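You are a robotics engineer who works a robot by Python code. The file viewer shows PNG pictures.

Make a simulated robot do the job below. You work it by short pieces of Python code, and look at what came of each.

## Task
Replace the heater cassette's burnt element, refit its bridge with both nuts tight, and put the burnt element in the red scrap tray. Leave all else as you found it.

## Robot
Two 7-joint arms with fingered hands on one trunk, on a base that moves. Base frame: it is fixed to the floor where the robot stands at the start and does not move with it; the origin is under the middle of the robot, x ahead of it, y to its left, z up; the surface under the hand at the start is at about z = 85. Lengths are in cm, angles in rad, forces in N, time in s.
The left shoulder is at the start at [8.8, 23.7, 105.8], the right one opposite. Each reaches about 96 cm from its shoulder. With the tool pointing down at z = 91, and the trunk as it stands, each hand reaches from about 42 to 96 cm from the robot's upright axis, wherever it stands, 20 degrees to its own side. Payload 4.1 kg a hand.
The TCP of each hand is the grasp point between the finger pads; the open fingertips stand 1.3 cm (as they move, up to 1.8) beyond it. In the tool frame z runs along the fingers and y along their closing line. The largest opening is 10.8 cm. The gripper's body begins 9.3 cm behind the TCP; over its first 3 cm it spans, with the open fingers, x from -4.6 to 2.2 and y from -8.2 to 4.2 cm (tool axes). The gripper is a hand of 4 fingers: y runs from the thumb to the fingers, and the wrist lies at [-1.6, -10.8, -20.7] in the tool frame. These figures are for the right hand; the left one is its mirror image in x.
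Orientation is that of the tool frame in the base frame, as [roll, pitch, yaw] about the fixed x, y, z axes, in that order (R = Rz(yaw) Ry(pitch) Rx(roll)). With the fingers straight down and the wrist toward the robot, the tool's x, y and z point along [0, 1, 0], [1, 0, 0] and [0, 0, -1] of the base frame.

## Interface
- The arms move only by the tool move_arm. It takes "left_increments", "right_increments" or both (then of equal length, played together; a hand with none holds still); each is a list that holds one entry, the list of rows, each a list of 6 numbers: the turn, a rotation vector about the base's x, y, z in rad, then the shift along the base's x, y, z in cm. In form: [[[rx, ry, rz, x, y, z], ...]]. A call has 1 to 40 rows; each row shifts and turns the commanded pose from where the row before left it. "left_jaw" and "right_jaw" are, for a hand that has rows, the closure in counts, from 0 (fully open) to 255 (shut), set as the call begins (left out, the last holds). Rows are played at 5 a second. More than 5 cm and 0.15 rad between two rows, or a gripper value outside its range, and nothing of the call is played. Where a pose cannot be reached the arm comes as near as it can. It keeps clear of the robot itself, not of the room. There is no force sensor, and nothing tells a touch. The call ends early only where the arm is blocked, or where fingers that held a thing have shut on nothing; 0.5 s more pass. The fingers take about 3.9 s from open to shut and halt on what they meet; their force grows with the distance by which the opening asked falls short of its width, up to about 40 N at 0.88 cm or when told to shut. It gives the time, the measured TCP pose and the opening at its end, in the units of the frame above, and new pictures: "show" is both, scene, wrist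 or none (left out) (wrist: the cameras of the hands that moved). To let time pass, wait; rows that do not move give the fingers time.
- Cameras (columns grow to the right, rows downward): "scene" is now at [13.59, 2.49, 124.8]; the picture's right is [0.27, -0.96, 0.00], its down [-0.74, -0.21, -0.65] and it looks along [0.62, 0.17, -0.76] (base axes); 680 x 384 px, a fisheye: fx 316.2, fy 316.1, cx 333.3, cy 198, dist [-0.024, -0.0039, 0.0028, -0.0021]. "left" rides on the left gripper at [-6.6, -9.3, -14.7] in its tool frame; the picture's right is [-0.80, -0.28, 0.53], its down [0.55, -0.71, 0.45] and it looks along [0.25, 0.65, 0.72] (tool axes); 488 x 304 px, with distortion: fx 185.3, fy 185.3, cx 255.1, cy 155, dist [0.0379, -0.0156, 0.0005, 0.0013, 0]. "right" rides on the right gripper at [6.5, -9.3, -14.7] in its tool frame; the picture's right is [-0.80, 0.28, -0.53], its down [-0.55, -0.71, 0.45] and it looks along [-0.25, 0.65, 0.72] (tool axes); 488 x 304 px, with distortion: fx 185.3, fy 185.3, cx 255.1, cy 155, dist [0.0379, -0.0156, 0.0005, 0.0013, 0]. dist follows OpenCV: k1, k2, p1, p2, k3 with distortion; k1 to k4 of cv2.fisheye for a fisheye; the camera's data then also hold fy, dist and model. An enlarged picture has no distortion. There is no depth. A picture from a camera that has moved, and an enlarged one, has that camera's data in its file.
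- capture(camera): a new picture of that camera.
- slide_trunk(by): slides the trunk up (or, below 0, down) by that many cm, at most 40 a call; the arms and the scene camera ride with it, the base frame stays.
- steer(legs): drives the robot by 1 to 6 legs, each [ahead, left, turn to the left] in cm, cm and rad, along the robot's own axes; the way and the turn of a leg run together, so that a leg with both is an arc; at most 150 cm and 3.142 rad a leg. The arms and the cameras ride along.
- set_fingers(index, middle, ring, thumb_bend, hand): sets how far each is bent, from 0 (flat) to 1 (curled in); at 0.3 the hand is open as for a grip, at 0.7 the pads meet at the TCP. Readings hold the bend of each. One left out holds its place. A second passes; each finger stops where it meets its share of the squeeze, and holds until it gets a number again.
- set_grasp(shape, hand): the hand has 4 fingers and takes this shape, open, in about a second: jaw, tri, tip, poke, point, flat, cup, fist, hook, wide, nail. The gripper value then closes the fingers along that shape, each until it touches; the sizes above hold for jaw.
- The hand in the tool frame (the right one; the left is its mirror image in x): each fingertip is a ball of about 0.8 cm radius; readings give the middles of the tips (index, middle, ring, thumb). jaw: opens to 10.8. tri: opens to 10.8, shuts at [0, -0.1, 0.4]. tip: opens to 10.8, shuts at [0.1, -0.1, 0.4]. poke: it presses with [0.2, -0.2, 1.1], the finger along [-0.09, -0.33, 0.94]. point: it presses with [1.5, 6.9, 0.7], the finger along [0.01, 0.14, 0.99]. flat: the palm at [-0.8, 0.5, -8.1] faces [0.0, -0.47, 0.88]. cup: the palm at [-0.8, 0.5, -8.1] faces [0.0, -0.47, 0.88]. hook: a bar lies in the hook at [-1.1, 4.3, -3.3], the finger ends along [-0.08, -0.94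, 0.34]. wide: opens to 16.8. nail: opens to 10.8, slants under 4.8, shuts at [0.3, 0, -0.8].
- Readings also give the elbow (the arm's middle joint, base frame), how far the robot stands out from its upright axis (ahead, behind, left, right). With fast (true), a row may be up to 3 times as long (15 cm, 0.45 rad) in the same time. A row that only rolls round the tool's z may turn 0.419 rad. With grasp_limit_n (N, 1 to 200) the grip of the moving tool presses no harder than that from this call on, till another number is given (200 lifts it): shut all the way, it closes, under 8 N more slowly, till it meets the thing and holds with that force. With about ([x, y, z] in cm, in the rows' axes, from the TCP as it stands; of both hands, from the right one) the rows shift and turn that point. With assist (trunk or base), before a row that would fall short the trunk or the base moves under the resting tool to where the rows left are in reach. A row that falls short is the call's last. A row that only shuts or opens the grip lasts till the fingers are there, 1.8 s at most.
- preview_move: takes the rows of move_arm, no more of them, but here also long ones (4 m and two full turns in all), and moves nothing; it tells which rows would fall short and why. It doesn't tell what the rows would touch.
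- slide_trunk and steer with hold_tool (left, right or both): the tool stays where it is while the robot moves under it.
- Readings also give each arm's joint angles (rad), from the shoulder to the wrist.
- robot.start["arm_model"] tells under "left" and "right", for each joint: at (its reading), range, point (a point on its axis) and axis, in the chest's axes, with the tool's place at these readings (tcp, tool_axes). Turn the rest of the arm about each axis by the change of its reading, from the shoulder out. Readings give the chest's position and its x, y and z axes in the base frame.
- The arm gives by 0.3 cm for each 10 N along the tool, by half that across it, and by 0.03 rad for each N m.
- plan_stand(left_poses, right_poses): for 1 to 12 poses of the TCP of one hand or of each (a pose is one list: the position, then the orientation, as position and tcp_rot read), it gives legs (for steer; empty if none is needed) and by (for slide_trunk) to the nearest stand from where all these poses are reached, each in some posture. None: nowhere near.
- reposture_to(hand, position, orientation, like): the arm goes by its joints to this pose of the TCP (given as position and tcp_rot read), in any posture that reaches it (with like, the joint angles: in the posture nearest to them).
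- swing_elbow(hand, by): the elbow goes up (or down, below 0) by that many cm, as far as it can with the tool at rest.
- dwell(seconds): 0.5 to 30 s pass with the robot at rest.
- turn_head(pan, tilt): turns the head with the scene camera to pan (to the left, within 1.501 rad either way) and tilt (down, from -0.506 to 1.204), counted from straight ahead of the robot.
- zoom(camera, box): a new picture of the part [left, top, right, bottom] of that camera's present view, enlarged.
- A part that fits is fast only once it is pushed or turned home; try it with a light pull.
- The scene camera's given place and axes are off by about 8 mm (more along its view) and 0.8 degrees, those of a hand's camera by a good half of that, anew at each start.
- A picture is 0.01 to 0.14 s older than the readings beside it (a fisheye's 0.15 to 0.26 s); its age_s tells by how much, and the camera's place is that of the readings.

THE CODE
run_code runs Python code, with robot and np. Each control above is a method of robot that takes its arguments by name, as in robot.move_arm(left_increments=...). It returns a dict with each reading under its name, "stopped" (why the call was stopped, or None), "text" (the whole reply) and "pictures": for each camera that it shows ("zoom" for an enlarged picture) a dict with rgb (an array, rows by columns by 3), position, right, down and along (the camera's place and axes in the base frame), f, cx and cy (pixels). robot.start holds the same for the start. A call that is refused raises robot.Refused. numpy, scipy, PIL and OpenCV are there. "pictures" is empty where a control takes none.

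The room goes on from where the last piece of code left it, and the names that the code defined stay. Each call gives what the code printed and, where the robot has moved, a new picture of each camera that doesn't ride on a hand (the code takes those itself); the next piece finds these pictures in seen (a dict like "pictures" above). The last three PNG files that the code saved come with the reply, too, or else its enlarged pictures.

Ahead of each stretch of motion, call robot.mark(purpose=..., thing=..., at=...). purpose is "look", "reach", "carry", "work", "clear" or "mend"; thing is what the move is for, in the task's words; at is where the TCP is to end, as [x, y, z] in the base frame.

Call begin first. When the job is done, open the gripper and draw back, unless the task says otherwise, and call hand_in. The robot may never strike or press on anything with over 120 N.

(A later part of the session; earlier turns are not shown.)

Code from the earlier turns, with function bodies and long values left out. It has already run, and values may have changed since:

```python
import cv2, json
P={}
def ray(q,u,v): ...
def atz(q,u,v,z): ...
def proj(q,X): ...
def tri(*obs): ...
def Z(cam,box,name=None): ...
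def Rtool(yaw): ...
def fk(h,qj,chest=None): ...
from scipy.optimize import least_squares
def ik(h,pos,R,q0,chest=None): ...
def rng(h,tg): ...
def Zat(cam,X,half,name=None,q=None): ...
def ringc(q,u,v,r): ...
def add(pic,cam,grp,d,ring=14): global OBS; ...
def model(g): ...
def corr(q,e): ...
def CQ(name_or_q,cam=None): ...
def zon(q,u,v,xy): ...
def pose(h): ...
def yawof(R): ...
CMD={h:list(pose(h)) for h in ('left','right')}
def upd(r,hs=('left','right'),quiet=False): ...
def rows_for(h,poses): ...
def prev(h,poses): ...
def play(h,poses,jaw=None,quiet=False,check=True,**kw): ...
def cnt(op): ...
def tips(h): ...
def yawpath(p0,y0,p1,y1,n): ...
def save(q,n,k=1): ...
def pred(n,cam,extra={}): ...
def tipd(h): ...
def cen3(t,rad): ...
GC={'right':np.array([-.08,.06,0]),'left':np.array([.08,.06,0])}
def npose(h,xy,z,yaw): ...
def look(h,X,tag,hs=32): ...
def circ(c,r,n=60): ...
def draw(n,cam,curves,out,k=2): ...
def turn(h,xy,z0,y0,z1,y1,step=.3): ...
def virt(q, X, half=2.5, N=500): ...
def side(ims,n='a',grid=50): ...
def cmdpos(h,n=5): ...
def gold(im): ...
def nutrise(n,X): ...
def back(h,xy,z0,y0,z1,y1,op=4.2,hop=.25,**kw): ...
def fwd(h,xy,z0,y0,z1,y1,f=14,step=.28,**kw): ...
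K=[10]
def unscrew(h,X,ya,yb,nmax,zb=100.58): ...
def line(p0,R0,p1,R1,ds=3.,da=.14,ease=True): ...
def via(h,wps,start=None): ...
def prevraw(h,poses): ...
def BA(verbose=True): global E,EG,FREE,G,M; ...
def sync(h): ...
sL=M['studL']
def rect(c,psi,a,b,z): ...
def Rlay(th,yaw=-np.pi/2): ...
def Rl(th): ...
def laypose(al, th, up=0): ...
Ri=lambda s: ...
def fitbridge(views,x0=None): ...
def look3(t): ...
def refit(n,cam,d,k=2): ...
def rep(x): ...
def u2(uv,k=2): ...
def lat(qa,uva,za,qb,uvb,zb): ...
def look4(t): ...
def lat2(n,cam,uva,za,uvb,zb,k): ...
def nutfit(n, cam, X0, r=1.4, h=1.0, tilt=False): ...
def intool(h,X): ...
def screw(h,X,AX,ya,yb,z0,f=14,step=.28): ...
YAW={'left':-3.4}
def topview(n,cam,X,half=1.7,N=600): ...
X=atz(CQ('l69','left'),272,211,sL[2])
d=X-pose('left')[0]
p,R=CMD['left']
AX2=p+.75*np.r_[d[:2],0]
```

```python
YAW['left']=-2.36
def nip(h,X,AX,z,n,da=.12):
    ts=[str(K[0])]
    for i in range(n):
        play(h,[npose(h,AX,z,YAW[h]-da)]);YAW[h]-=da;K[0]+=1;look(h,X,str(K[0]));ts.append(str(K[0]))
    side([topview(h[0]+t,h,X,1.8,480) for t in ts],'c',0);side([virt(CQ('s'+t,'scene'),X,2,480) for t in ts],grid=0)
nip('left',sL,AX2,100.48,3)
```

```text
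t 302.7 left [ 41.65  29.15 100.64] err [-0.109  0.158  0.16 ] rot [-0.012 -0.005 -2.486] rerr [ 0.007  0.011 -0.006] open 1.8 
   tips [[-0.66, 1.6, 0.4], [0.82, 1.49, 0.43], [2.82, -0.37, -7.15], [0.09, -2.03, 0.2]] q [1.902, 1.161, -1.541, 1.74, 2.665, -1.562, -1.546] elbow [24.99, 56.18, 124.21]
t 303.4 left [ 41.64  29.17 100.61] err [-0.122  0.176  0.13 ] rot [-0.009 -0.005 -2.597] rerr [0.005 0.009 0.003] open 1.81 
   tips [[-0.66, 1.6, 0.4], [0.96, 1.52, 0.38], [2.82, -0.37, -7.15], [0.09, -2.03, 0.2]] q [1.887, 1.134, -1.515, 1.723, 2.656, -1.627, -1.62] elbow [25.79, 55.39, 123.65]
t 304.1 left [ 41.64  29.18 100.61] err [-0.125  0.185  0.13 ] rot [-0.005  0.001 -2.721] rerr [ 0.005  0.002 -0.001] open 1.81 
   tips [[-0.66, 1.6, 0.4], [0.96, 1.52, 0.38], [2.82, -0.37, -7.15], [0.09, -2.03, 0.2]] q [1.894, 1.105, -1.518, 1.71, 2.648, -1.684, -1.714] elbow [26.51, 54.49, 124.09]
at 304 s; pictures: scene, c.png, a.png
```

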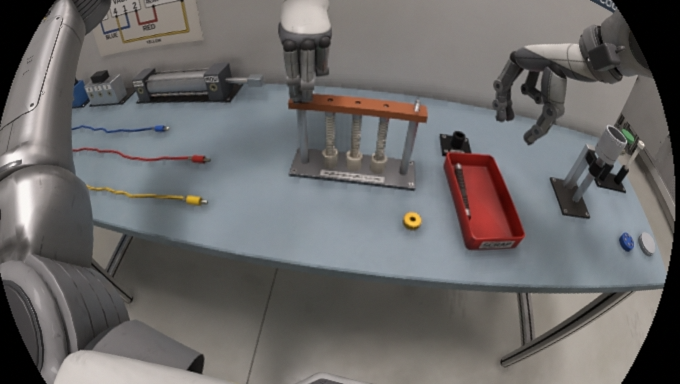

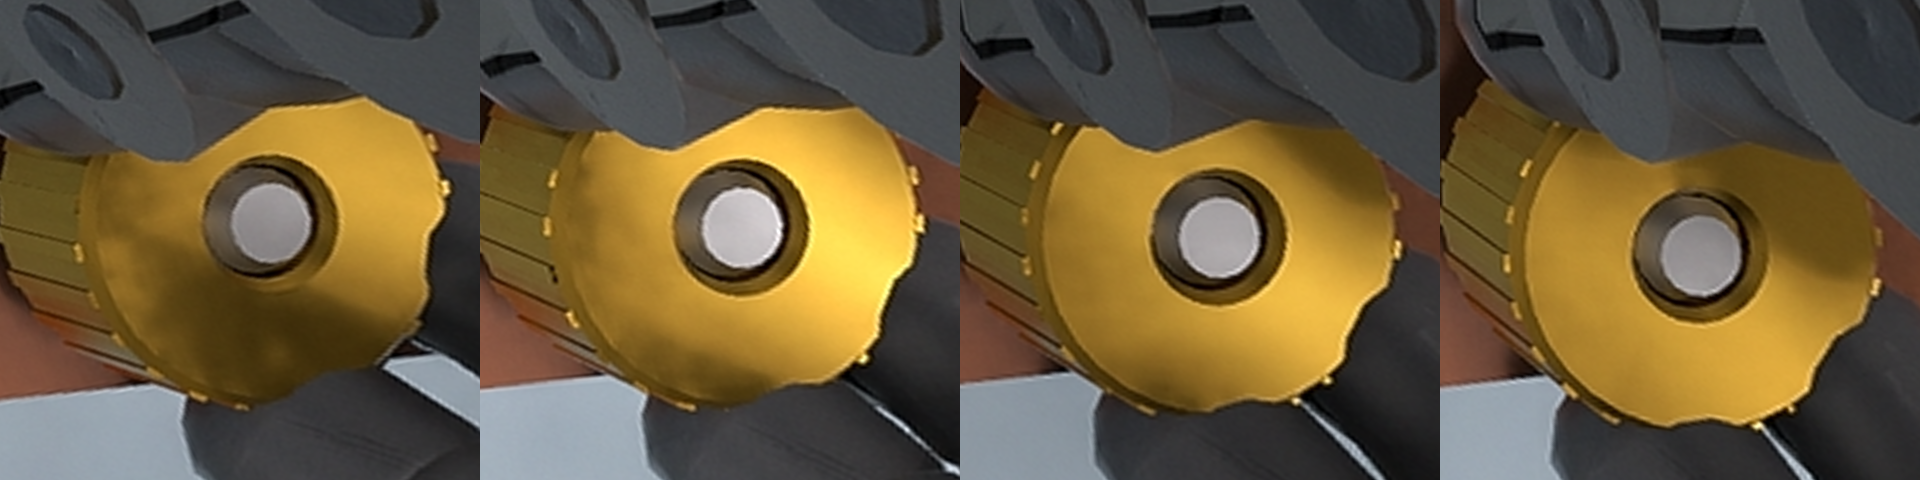

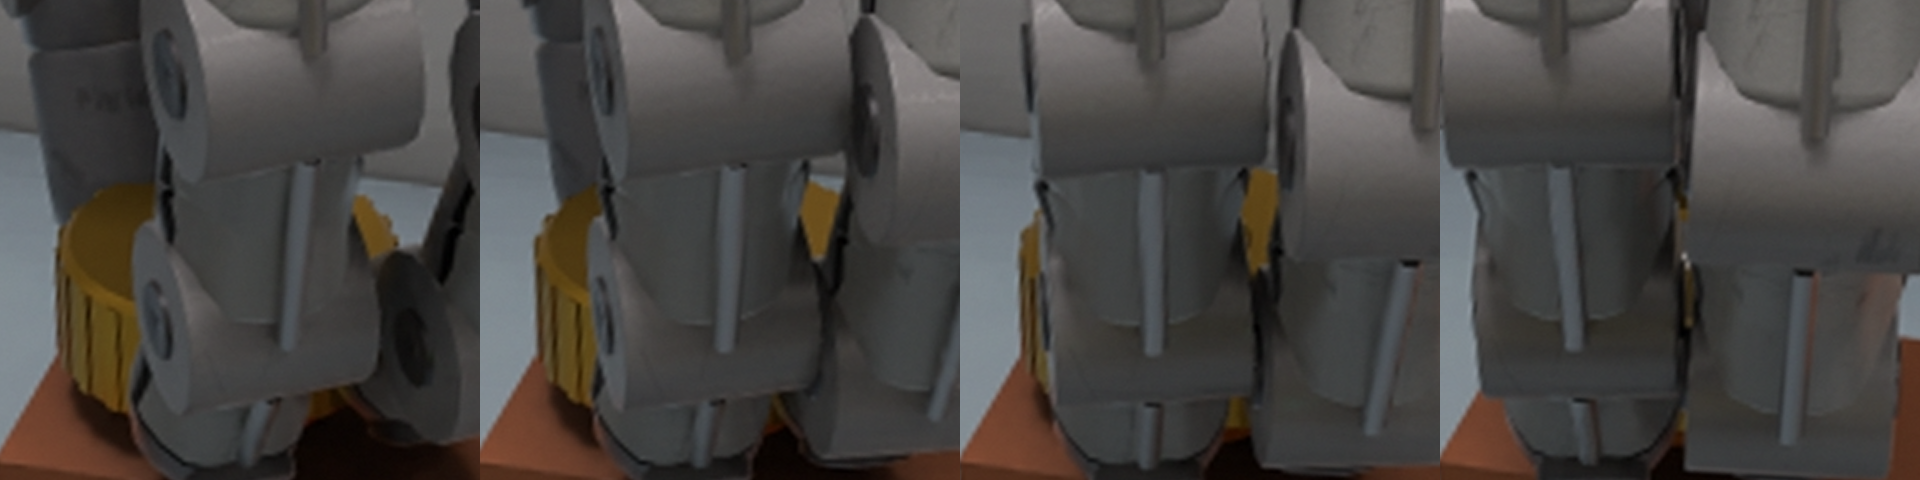

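```python
nip('left',sL,AX2,100.48,3,.2)
def raw(h,ts,n='b'):
    x0=205 if h=='left' else 140
    side([cv2.resize(P[h[0]+str(t)]['rgb'][120:280,x0:x0+160],None,fx=3,fy=3,interpolation=cv2.INTER_CUBIC) for t in ts],n,0)
raw('left',range(K[0]-3,K[0]+1))
```

```text
t 304.8 left [ 41.65  29.19 100.61] err [-0.121  0.193  0.13 ] rot [-0.005  0.002 -2.917] rerr [ 0.005 -0.     0.003] open 1.81 
   tips [[-0.66, 1.6, 0.4], [0.96, 1.52, 0.38], [2.82, -0.37, -7.15], [0.09, -2.03, 0.2]] q [1.873, 1.063, -1.478, 1.698, 2.616, -1.787, -1.838] elbow [27.44, 53.28, 123.73]
t 305.5 left [ 41.73  29.06 100.6 ] err [-0.047  0.062  0.12 ] rot [-0.003 -0.004 -3.116] rerr [0.003 0.004 0.004] open 1.8 
   tips [[-1.07, 1.52, 0.38], [0.96, 1.52, 0.38], [2.82, -0.37, -7.15], [0.13, -1.92, 0.19]] q [1.878, 1.023, -1.468, 1.698, 2.583, -1.871, -1.974] elbow [28.45, 52.0, 123.2]
t 306.2 left [ 41.7   29.06 100.62] err [-0.083  0.063  0.14 ] rot [-0.003 -0.004  2.971] rerr [0.004 0.003 0.008] open 1.8 
   tips [[-1.07, 1.52, 0.38], [0.96, 1.52, 0.38], [2.82, -0.37, -7.15], [0.13, -1.92, 0.19]] q [1.862, 0.991, -1.431, 1.717, 2.536, -1.955, -2.094] elbow [29.41, 50.91, 122.96]
at 306 s; pictures: scene, c.png, a.png, b.png
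```

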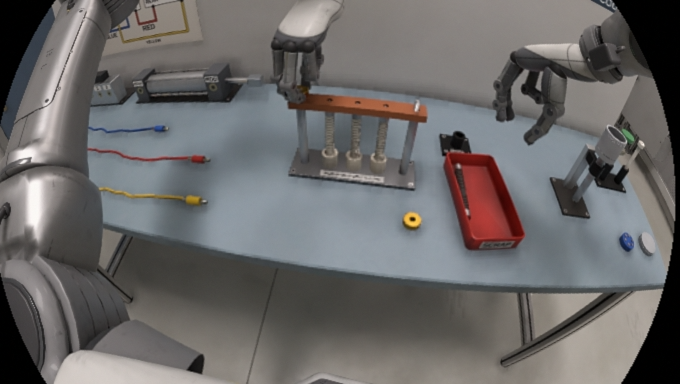

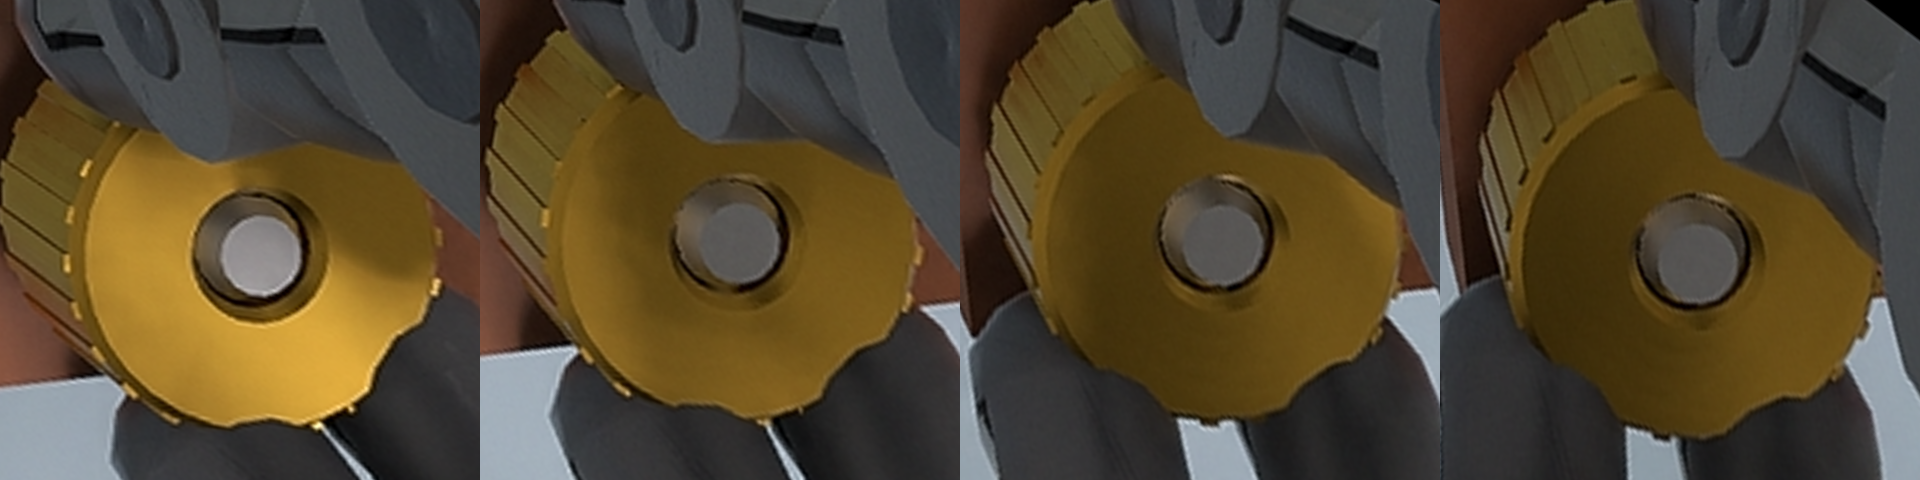

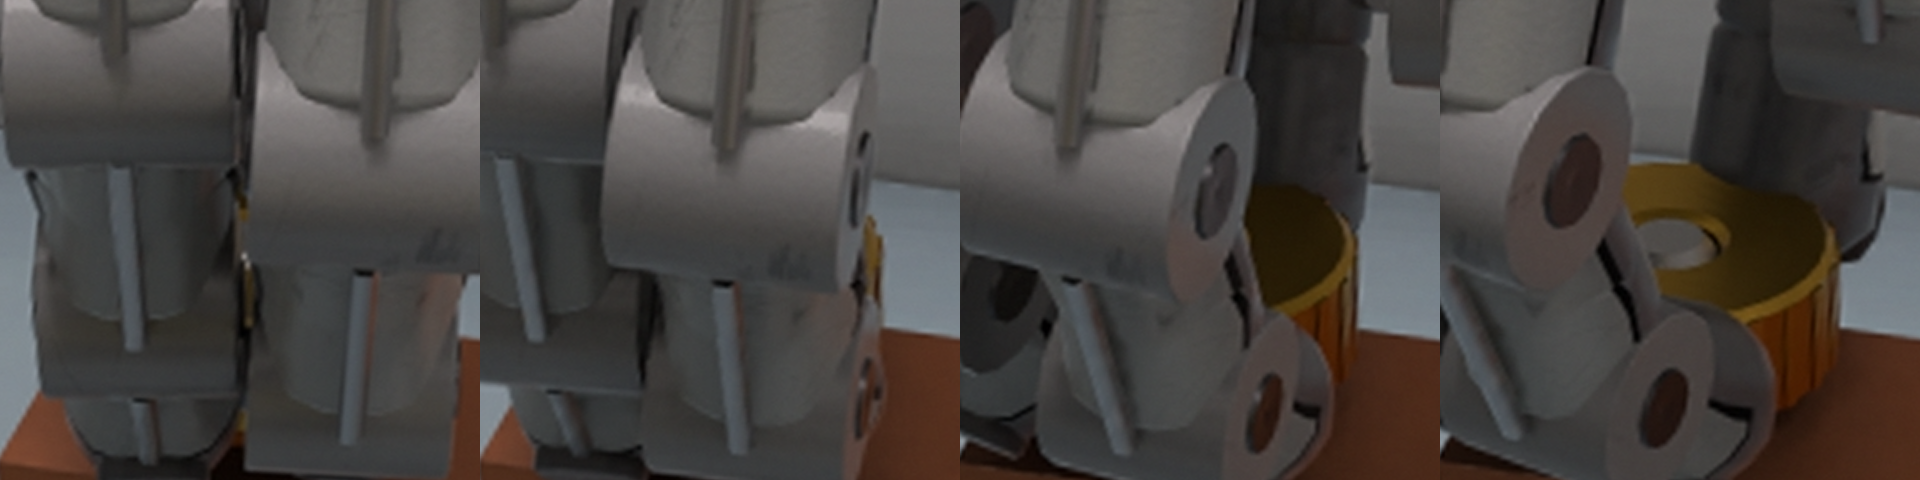

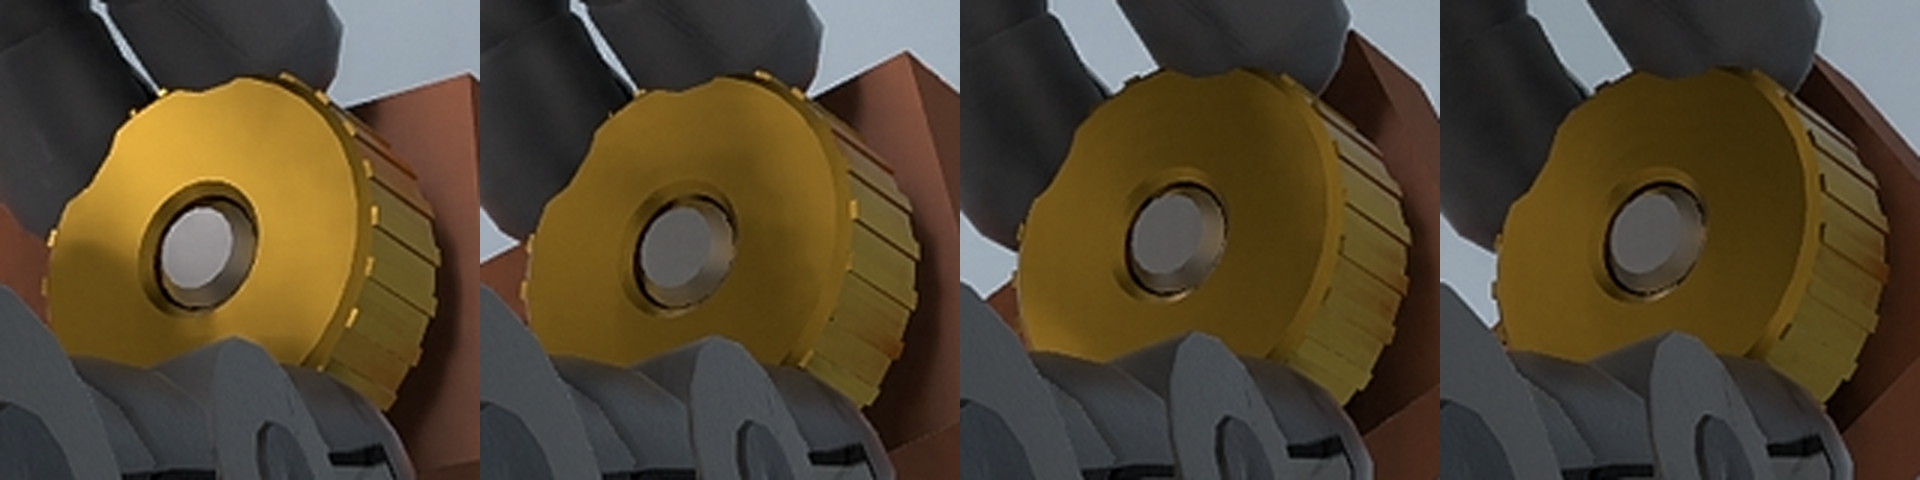

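```python
print(prev('left',[npose('left',AX2,100.48,YAW['left']-a) for a in (.12,.24,.36,.48,.6)]))
nip('left',sL,AX2,100.48,3,.12)
raw('left',range(K[0]-3,K[0]+1))
```

```text
(True, 'every row is in reach')
t 306.9 left [ 41.7   29.05 100.62] err [-0.086  0.053  0.14 ] rot [-0.005 -0.001  2.853] rerr [ 0.005 -0.001  0.01 ] open 1.8 
   tips [[-1.07, 1.52, 0.38], [0.96, 1.52, 0.38], [2.82, -0.37, -7.15], [0.13, -1.92, 0.19]] q [1.887, 0.976, -1.457, 1.733, 2.508, -1.977, -2.194] elbow [29.21, 50.8, 123.77]
t 307.6 left [ 41.68  29.03 100.62] err [-0.11   0.035  0.14 ] rot [-0.009 -0.004  2.728] rerr [ 0.01  -0.     0.005] open 1.77 
   tips [[-1.07, 1.52, 0.38], [0.96, 1.52, 0.38], [2.82, -0.37, -7.15], [0.13, -1.92, 0.19]] q [1.929, 0.96, -1.508, 1.756, 2.485, -1.988, -2.311] elbow [29.01, 49.52, 124.84]
t 308.3 left [ 41.52  28.75 100.66] err [-0.273 -0.244  0.18 ] rot [-0.012 -0.004  2.602] rerr [ 0.012 -0.003 -0.001] open 1.76 
   tips [[-1.03, 1.59, 0.41], [0.91, 1.32, 0.29], [2.82, -0.37, -7.15], [0.13, -1.92, 0.19]] q [1.976, 0.944, -1.564, 1.785, 2.456, -1.983, -2.433] elbow [29.06, 48.81, 125.81]
at 308 s; pictures: scene, c.png, a.png, b.png
```

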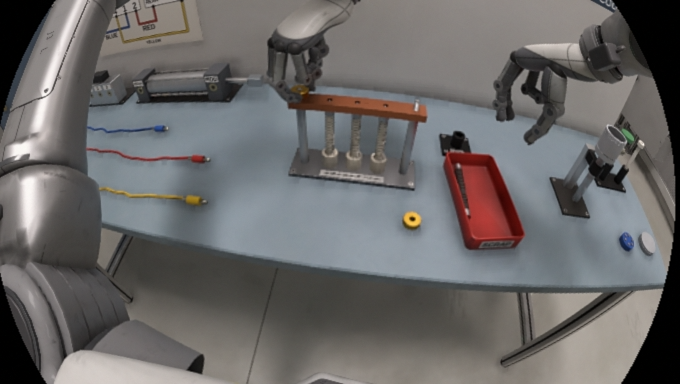

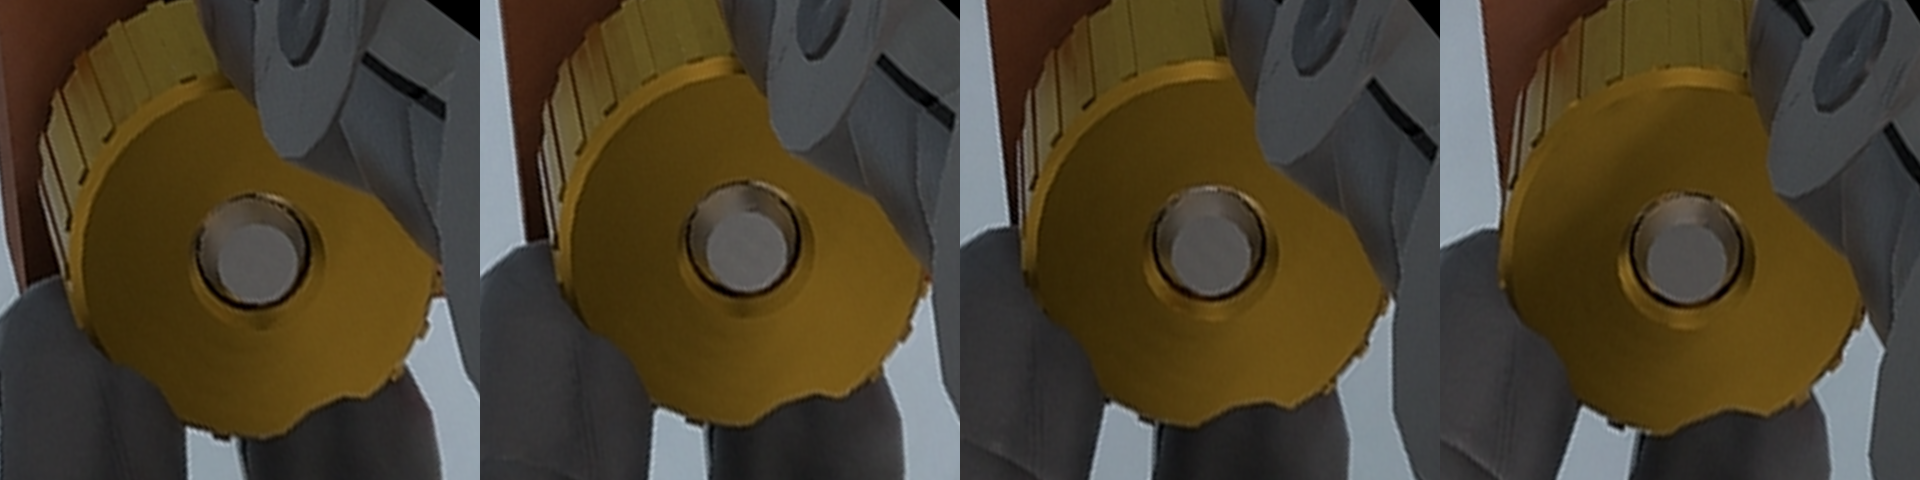

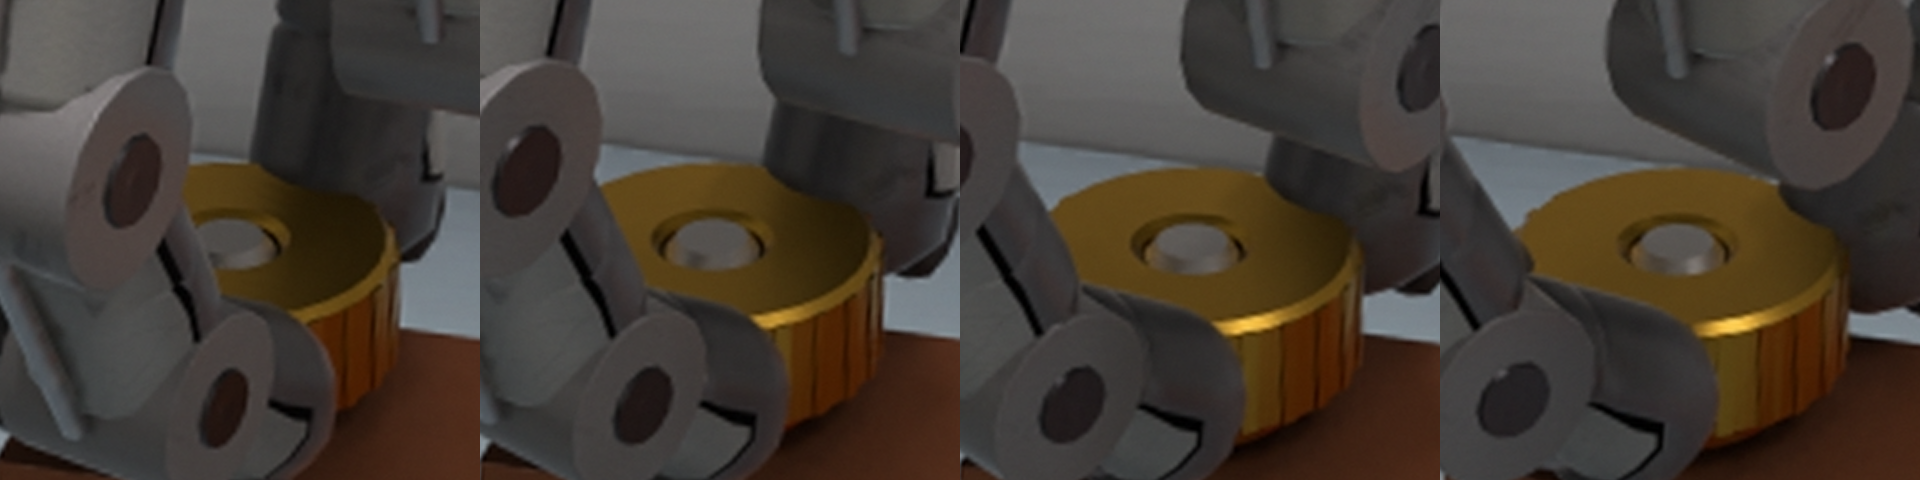

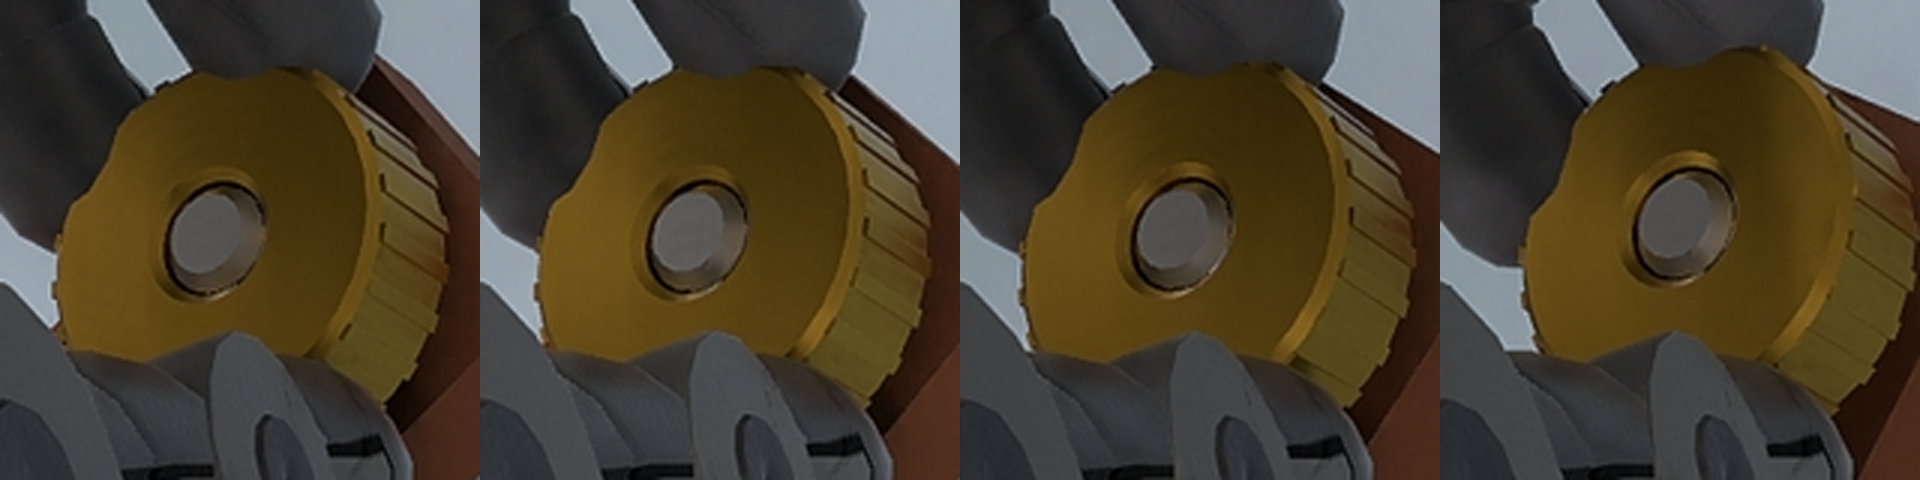

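```python
AX3=AX2+[.1,.12,0];ts=[str(K[0])]
play('left',[npose('left',AX3,100.48,YAW['left']),npose('left',AX3,100.48,YAW['left']-.05),npose('left',AX3,100.48,YAW['left']-.1)],jaw=255,grasp_limit_n=40);YAW['left']-=.1
K[0]+=1;look('left',sL,str(K[0]));ts.append(str(K[0]))
side([topview('l'+t,'left',sL,1.8,600) for t in ['21']+ts],'c',0);side([virt(CQ('s'+t,'scene'),sL,2,600) for t in ['21']+ts],grid=0)
```

```text
t 309.4 left [ 41.29  28.82 100.56] err [-0.605 -0.292  0.08 ] rot [-0.004 -0.004  2.508] rerr [0.005 0.001 0.005] open 1.68 
   tips [[-0.82, 1.68, 0.46], [0.67, 1.17, 0.31], [2.82, -0.37, -7.15], [0.08, -1.9, 0.18]] q [2.021, 0.934, -1.627, 1.81, 2.435, -1.962, -2.543] elbow [28.66, 47.83, 127.55]
at 309 s; pictures: scene, c.png, a.png
```

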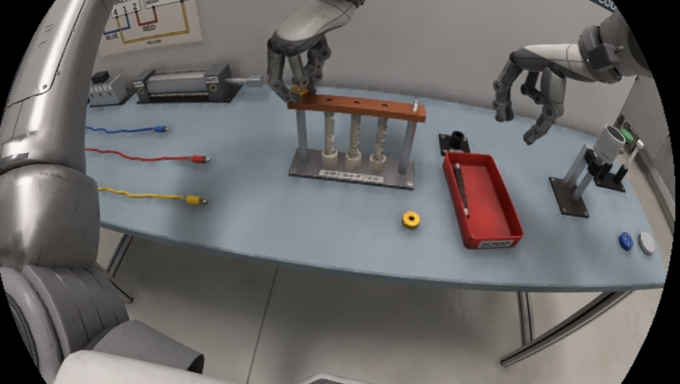

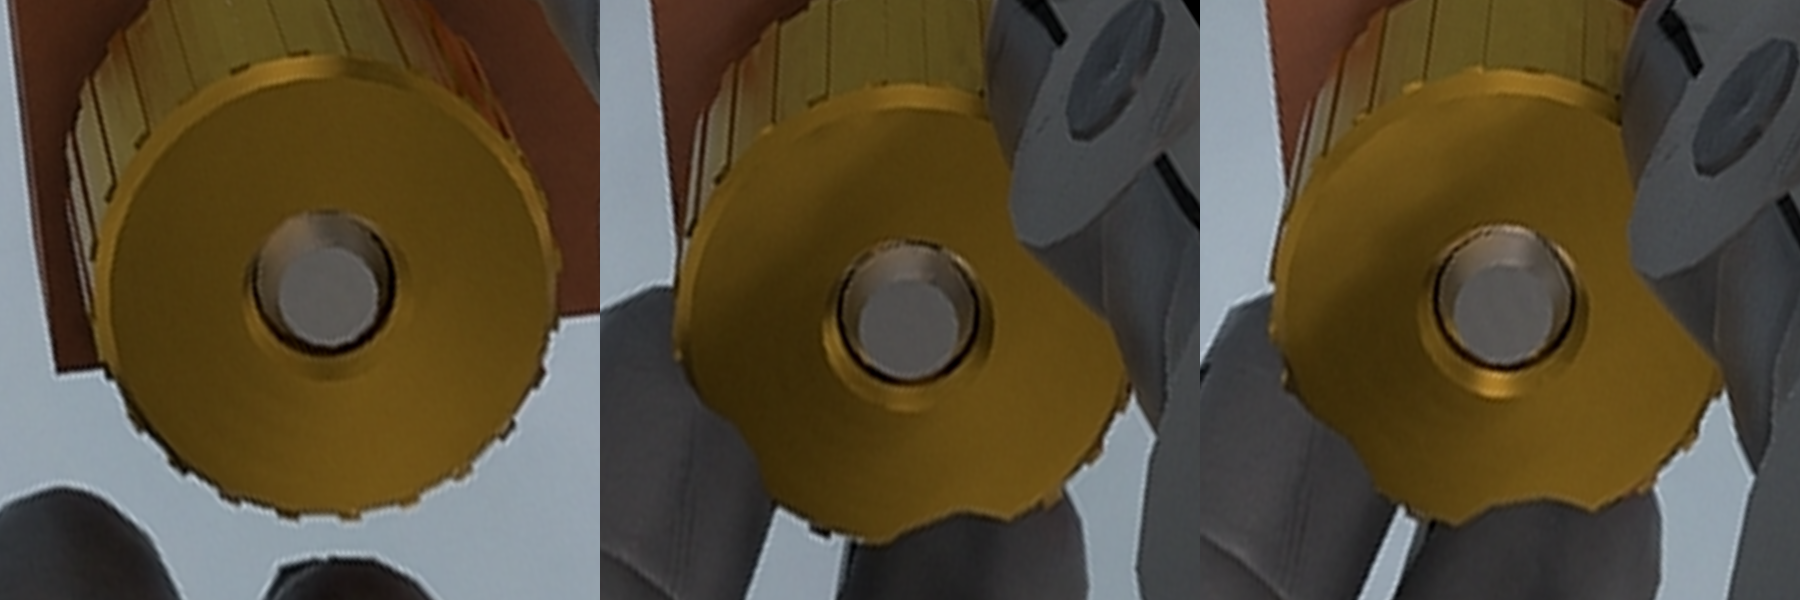

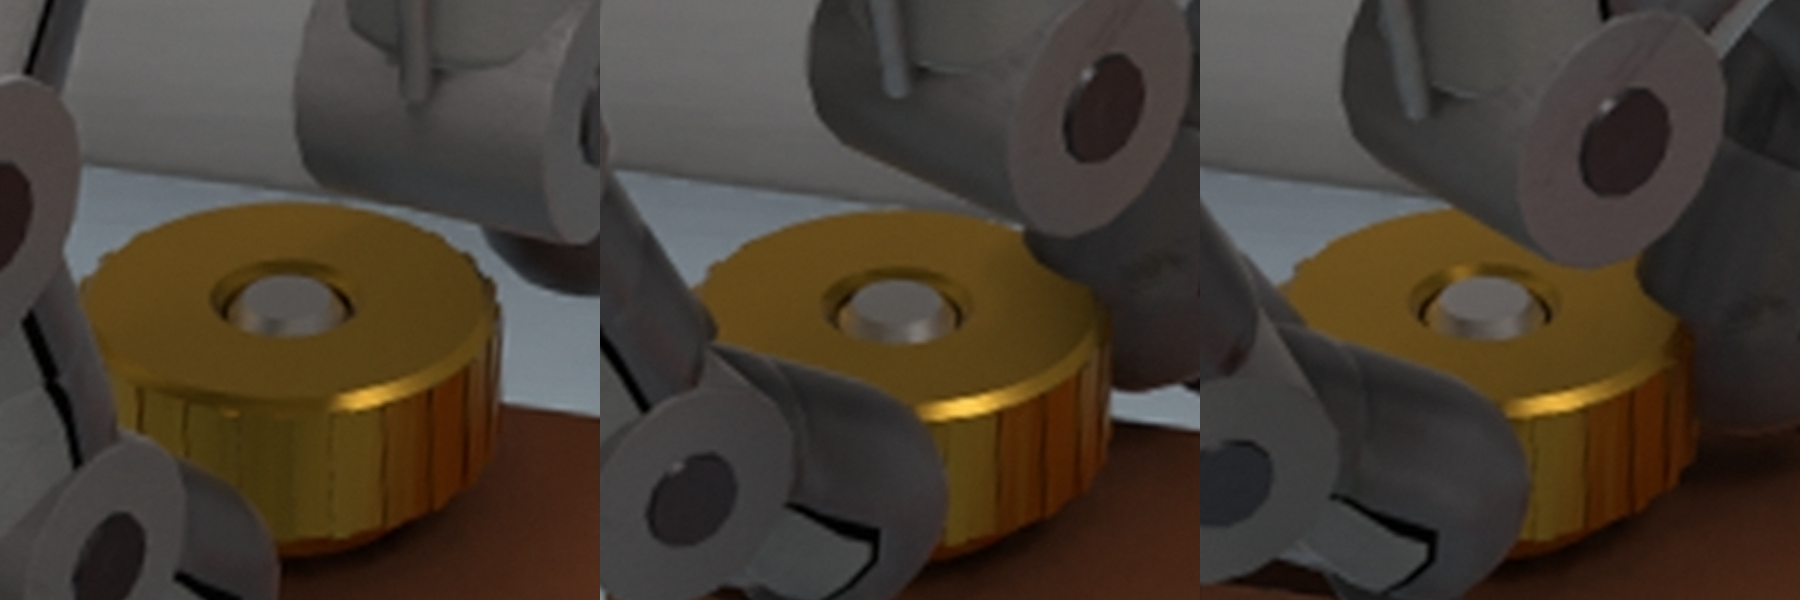

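```python
p,R=CMD['left'];AX4=AX2+[-.05,.05,0]
play('left',[(p,R),npose('left',AX4,100.85,-3.65),npose('left',AX4,100.9,-3.3),npose('left',AX4,100.85,-3.0),npose('left',AX4,100.76,-2.9)],jaw=cnt(4.0));YAW['left']=-2.9
K[0]+=1;look('left',sL,str(K[0]));t_open=str(K[0])
play('left',[tuple(CMD['left'])],jaw=255,grasp_limit_n=30);K[0]+=1;look('left',sL,str(K[0]))
nip('left',sL,AX4,100.72,3,.1)
raw('left',[t_open]+list(range(K[0]-2,K[0]+1)))
```

```text
t 311.8 left [ 41.67  29.17 100.79] err [-0.05   0.123  0.03 ] rot [-0.015  0.005 -2.9  ] rerr [ 0.016 -0.001  0.   ] open 4.23 
   tips [[-0.9, 2.77, 0.42], [0.94, 2.85, 0.42], [2.72, -0.68, -6.07], [0.16, -2.86, 0.33]] q [2.063, 1.033, -1.758, 1.677, 2.709, -1.703, -1.963] elbow [26.26, 51.17, 127.99]
t 313.5 left [ 41.7   29.13 100.77] err [-0.02   0.083  0.01 ] rot [-0.011  0.003 -2.902] rerr [ 0.011  0.    -0.002] open 1.58 
   tips [[-1.01, 1.43, 0.41], [1.17, 1.38, 0.33], [2.69, -0.69, -6.49], [0.13, -1.91, 0.31]] q [2.063, 1.033, -1.758, 1.677, 2.709, -1.703, -1.969] elbow [26.29, 51.05, 128.03]
t 314.2 left [ 41.81  28.89 100.73] err [ 0.087 -0.158  0.01 ] rot [-0.009  0.001 -2.99 ] rerr [0.009 0.001 0.01 ] open 1.46 
   tips [[-0.87, 1.73, 0.52], [1.07, 1.22, 0.32], [2.73, -0.58, -6.99], [0.02, -1.79, 0.29]] q [2.051, 1.018, -1.733, 1.679, 2.688, -1.742, -2.023] elbow [26.68, 50.51, 127.83]
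t 314.9 left [ 41.77  28.86 100.73] err [ 0.044 -0.188  0.01 ] rot [-0.009  0.003 -3.098] rerr [ 0.009 -0.002  0.002] open 1.47 
   tips [[-0.75, 1.66, 0.47], [1.14, 1.17, 0.34], [2.67, -0.4, -7.03], [0.02, -1.79, 0.29]] q [2.051, 1.0, -1.726, 1.684, 2.663, -1.778, -2.096] elbow [27.28, 49.73, 128.03]
t 315.8 left [ 41.68  28.36 100.78] err [-0.049 -0.688  0.06 ] rot [-0.004  0.004  3.082] rerr [ 0.004 -0.004 -0.001] open 1.38 
   tips [[-0.8, 1.79, 0.58], [1.0, 0.89, 0.29], [2.67, -0.4, -7.03], [-0.05, -1.8, 0.23]] q [2.042, 0.984, -1.702, 1.698, 2.634, -1.81, -2.157] elbow [27.53, 49.83, 127.78]
at 316 s; pictures: scene, c.png, a.png, b.png
```

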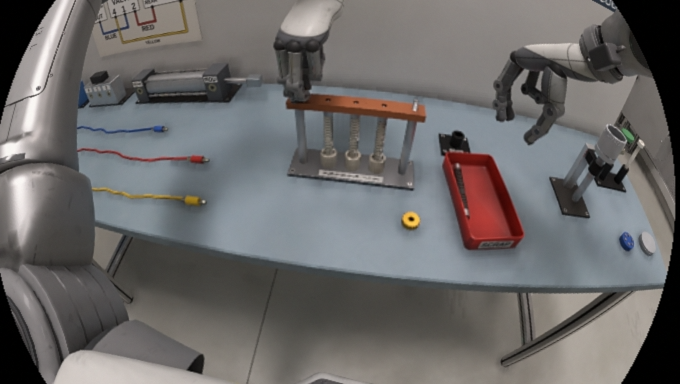

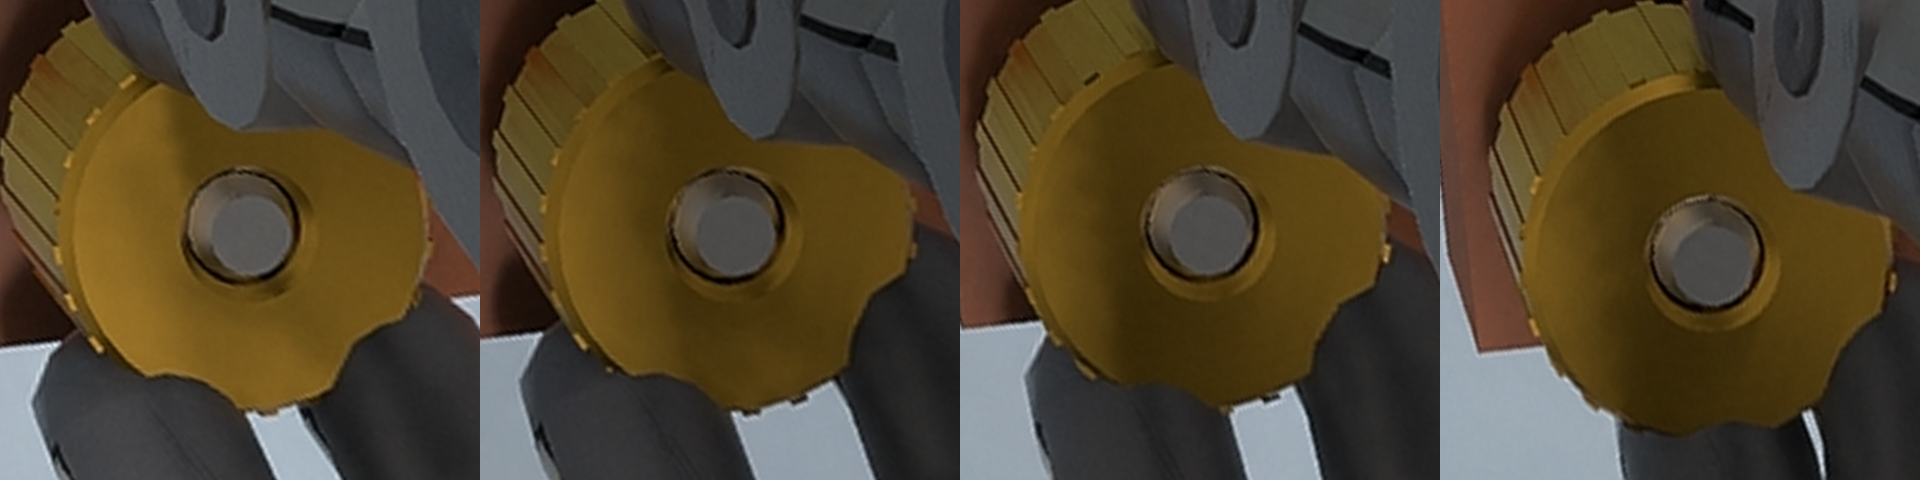

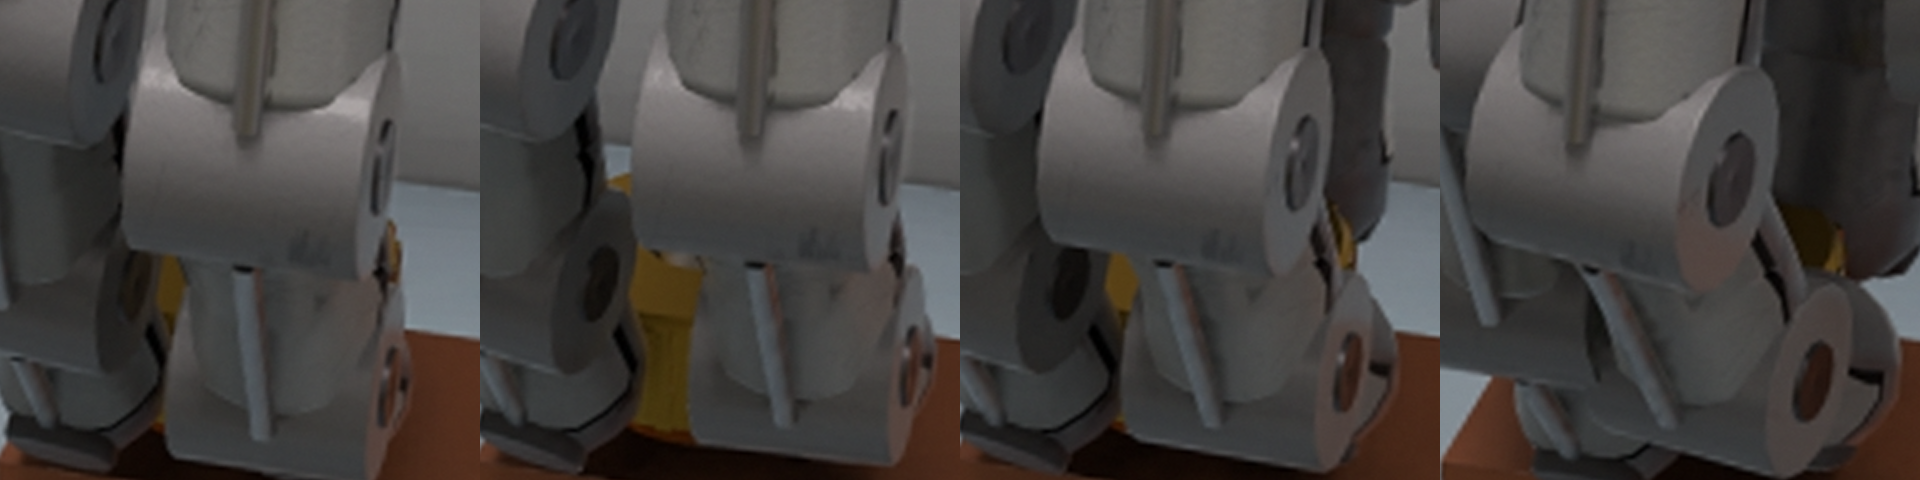

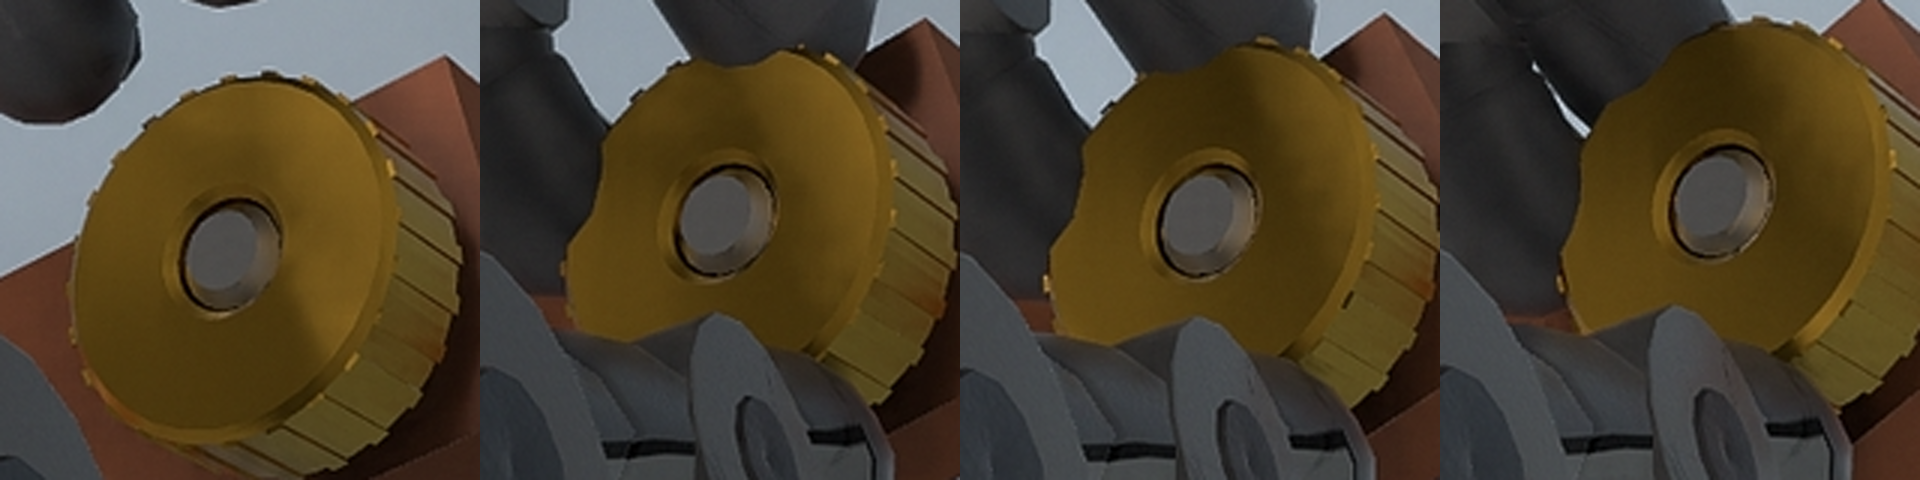

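```python
p,R=CMD['left']
robot.mark(purpose='clear',thing='left bridge nut',at=[44,52,108])
play('left',[(p,R)],jaw=cnt(4.6));K[0]+=1;look('left',sL,str(K[0]));tL=str(K[0])
play('left',[(p+[0,0,1.2],R),(p+[0,0,3],R)]+yawpath(p+[0,0,3],YAW['left'],[44,52,108],-1.7,11))
from scipy.ndimage import map_coordinates
def circfit(im,c,r,dr,angs):
    im=cv2.GaussianBlur(im.astype(np.float32),(0,0),1.5)
    for it in range(3):
        rs=np.arange(r-dr,r+dr,.25);pts=[]
        for a in angs:
            xs=c[0]+rs*np.cos(a);ys=c[1]+rs*np.sin(a)
            v=np.stack([map_coordinates(im[...,k],[ys,xs],order=1) for k in range(3)],1);g=np.linalg.norm(np.gradient(v,axis=0),axis=1);g=np.convolve(g,np.ones(7),'same');i=g.argmax();pts.append((xs[i],ys[i]))
        pts=np.array(pts);s=least_squares(lambda x:np.linalg.norm(pts-x[:2],axis=1)-x[2],[*c,r],loss='cauchy',f_scale=1);c,r=s.x[:2],s.x[2]
    return s.x
side([topview('l'+t,'left',sL,.9,600) for t in ['21','81',tL]],'c',0);side([virt(CQ('s'+t,'scene'),sL,.9,600) for t in ['21','69','83']],grid=0)
```

```text
t 317.4 left [ 41.56  29.09 100.74] err [-0.169  0.042  0.02 ] rot [-0.007  0.005  3.082] rerr [ 0.007 -0.005 -0.001] open 4.61 
   tips [[-0.9, 3.13, 0.5], [0.91, 3.09, 0.37], [2.7, -0.82, -5.98], [0.3, -3.11, 0.33]] q [2.04, 0.99, -1.703, 1.695, 2.628, -1.82, -2.161] elbow [27.4, 49.59, 127.44]
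t 321.2 left [ 44.    52.25 108.14] err [0.   0.25 0.14] rot [-0.006 -0.003 -1.701] rerr [-0.002  0.006 -0.001] open 4.59 
   tips [[-0.94, 3.07, 0.5], [0.91, 3.09, 0.37], [2.7, -0.82, -5.98], [0.3, -3.11, 0.33]] q [2.199, 1.51, -1.97, 1.445, 2.695, -1.607, -1.374] elbow [12.73, 63.57, 126.56]
at 321 s; pictures: scene, c.png, a.png
```

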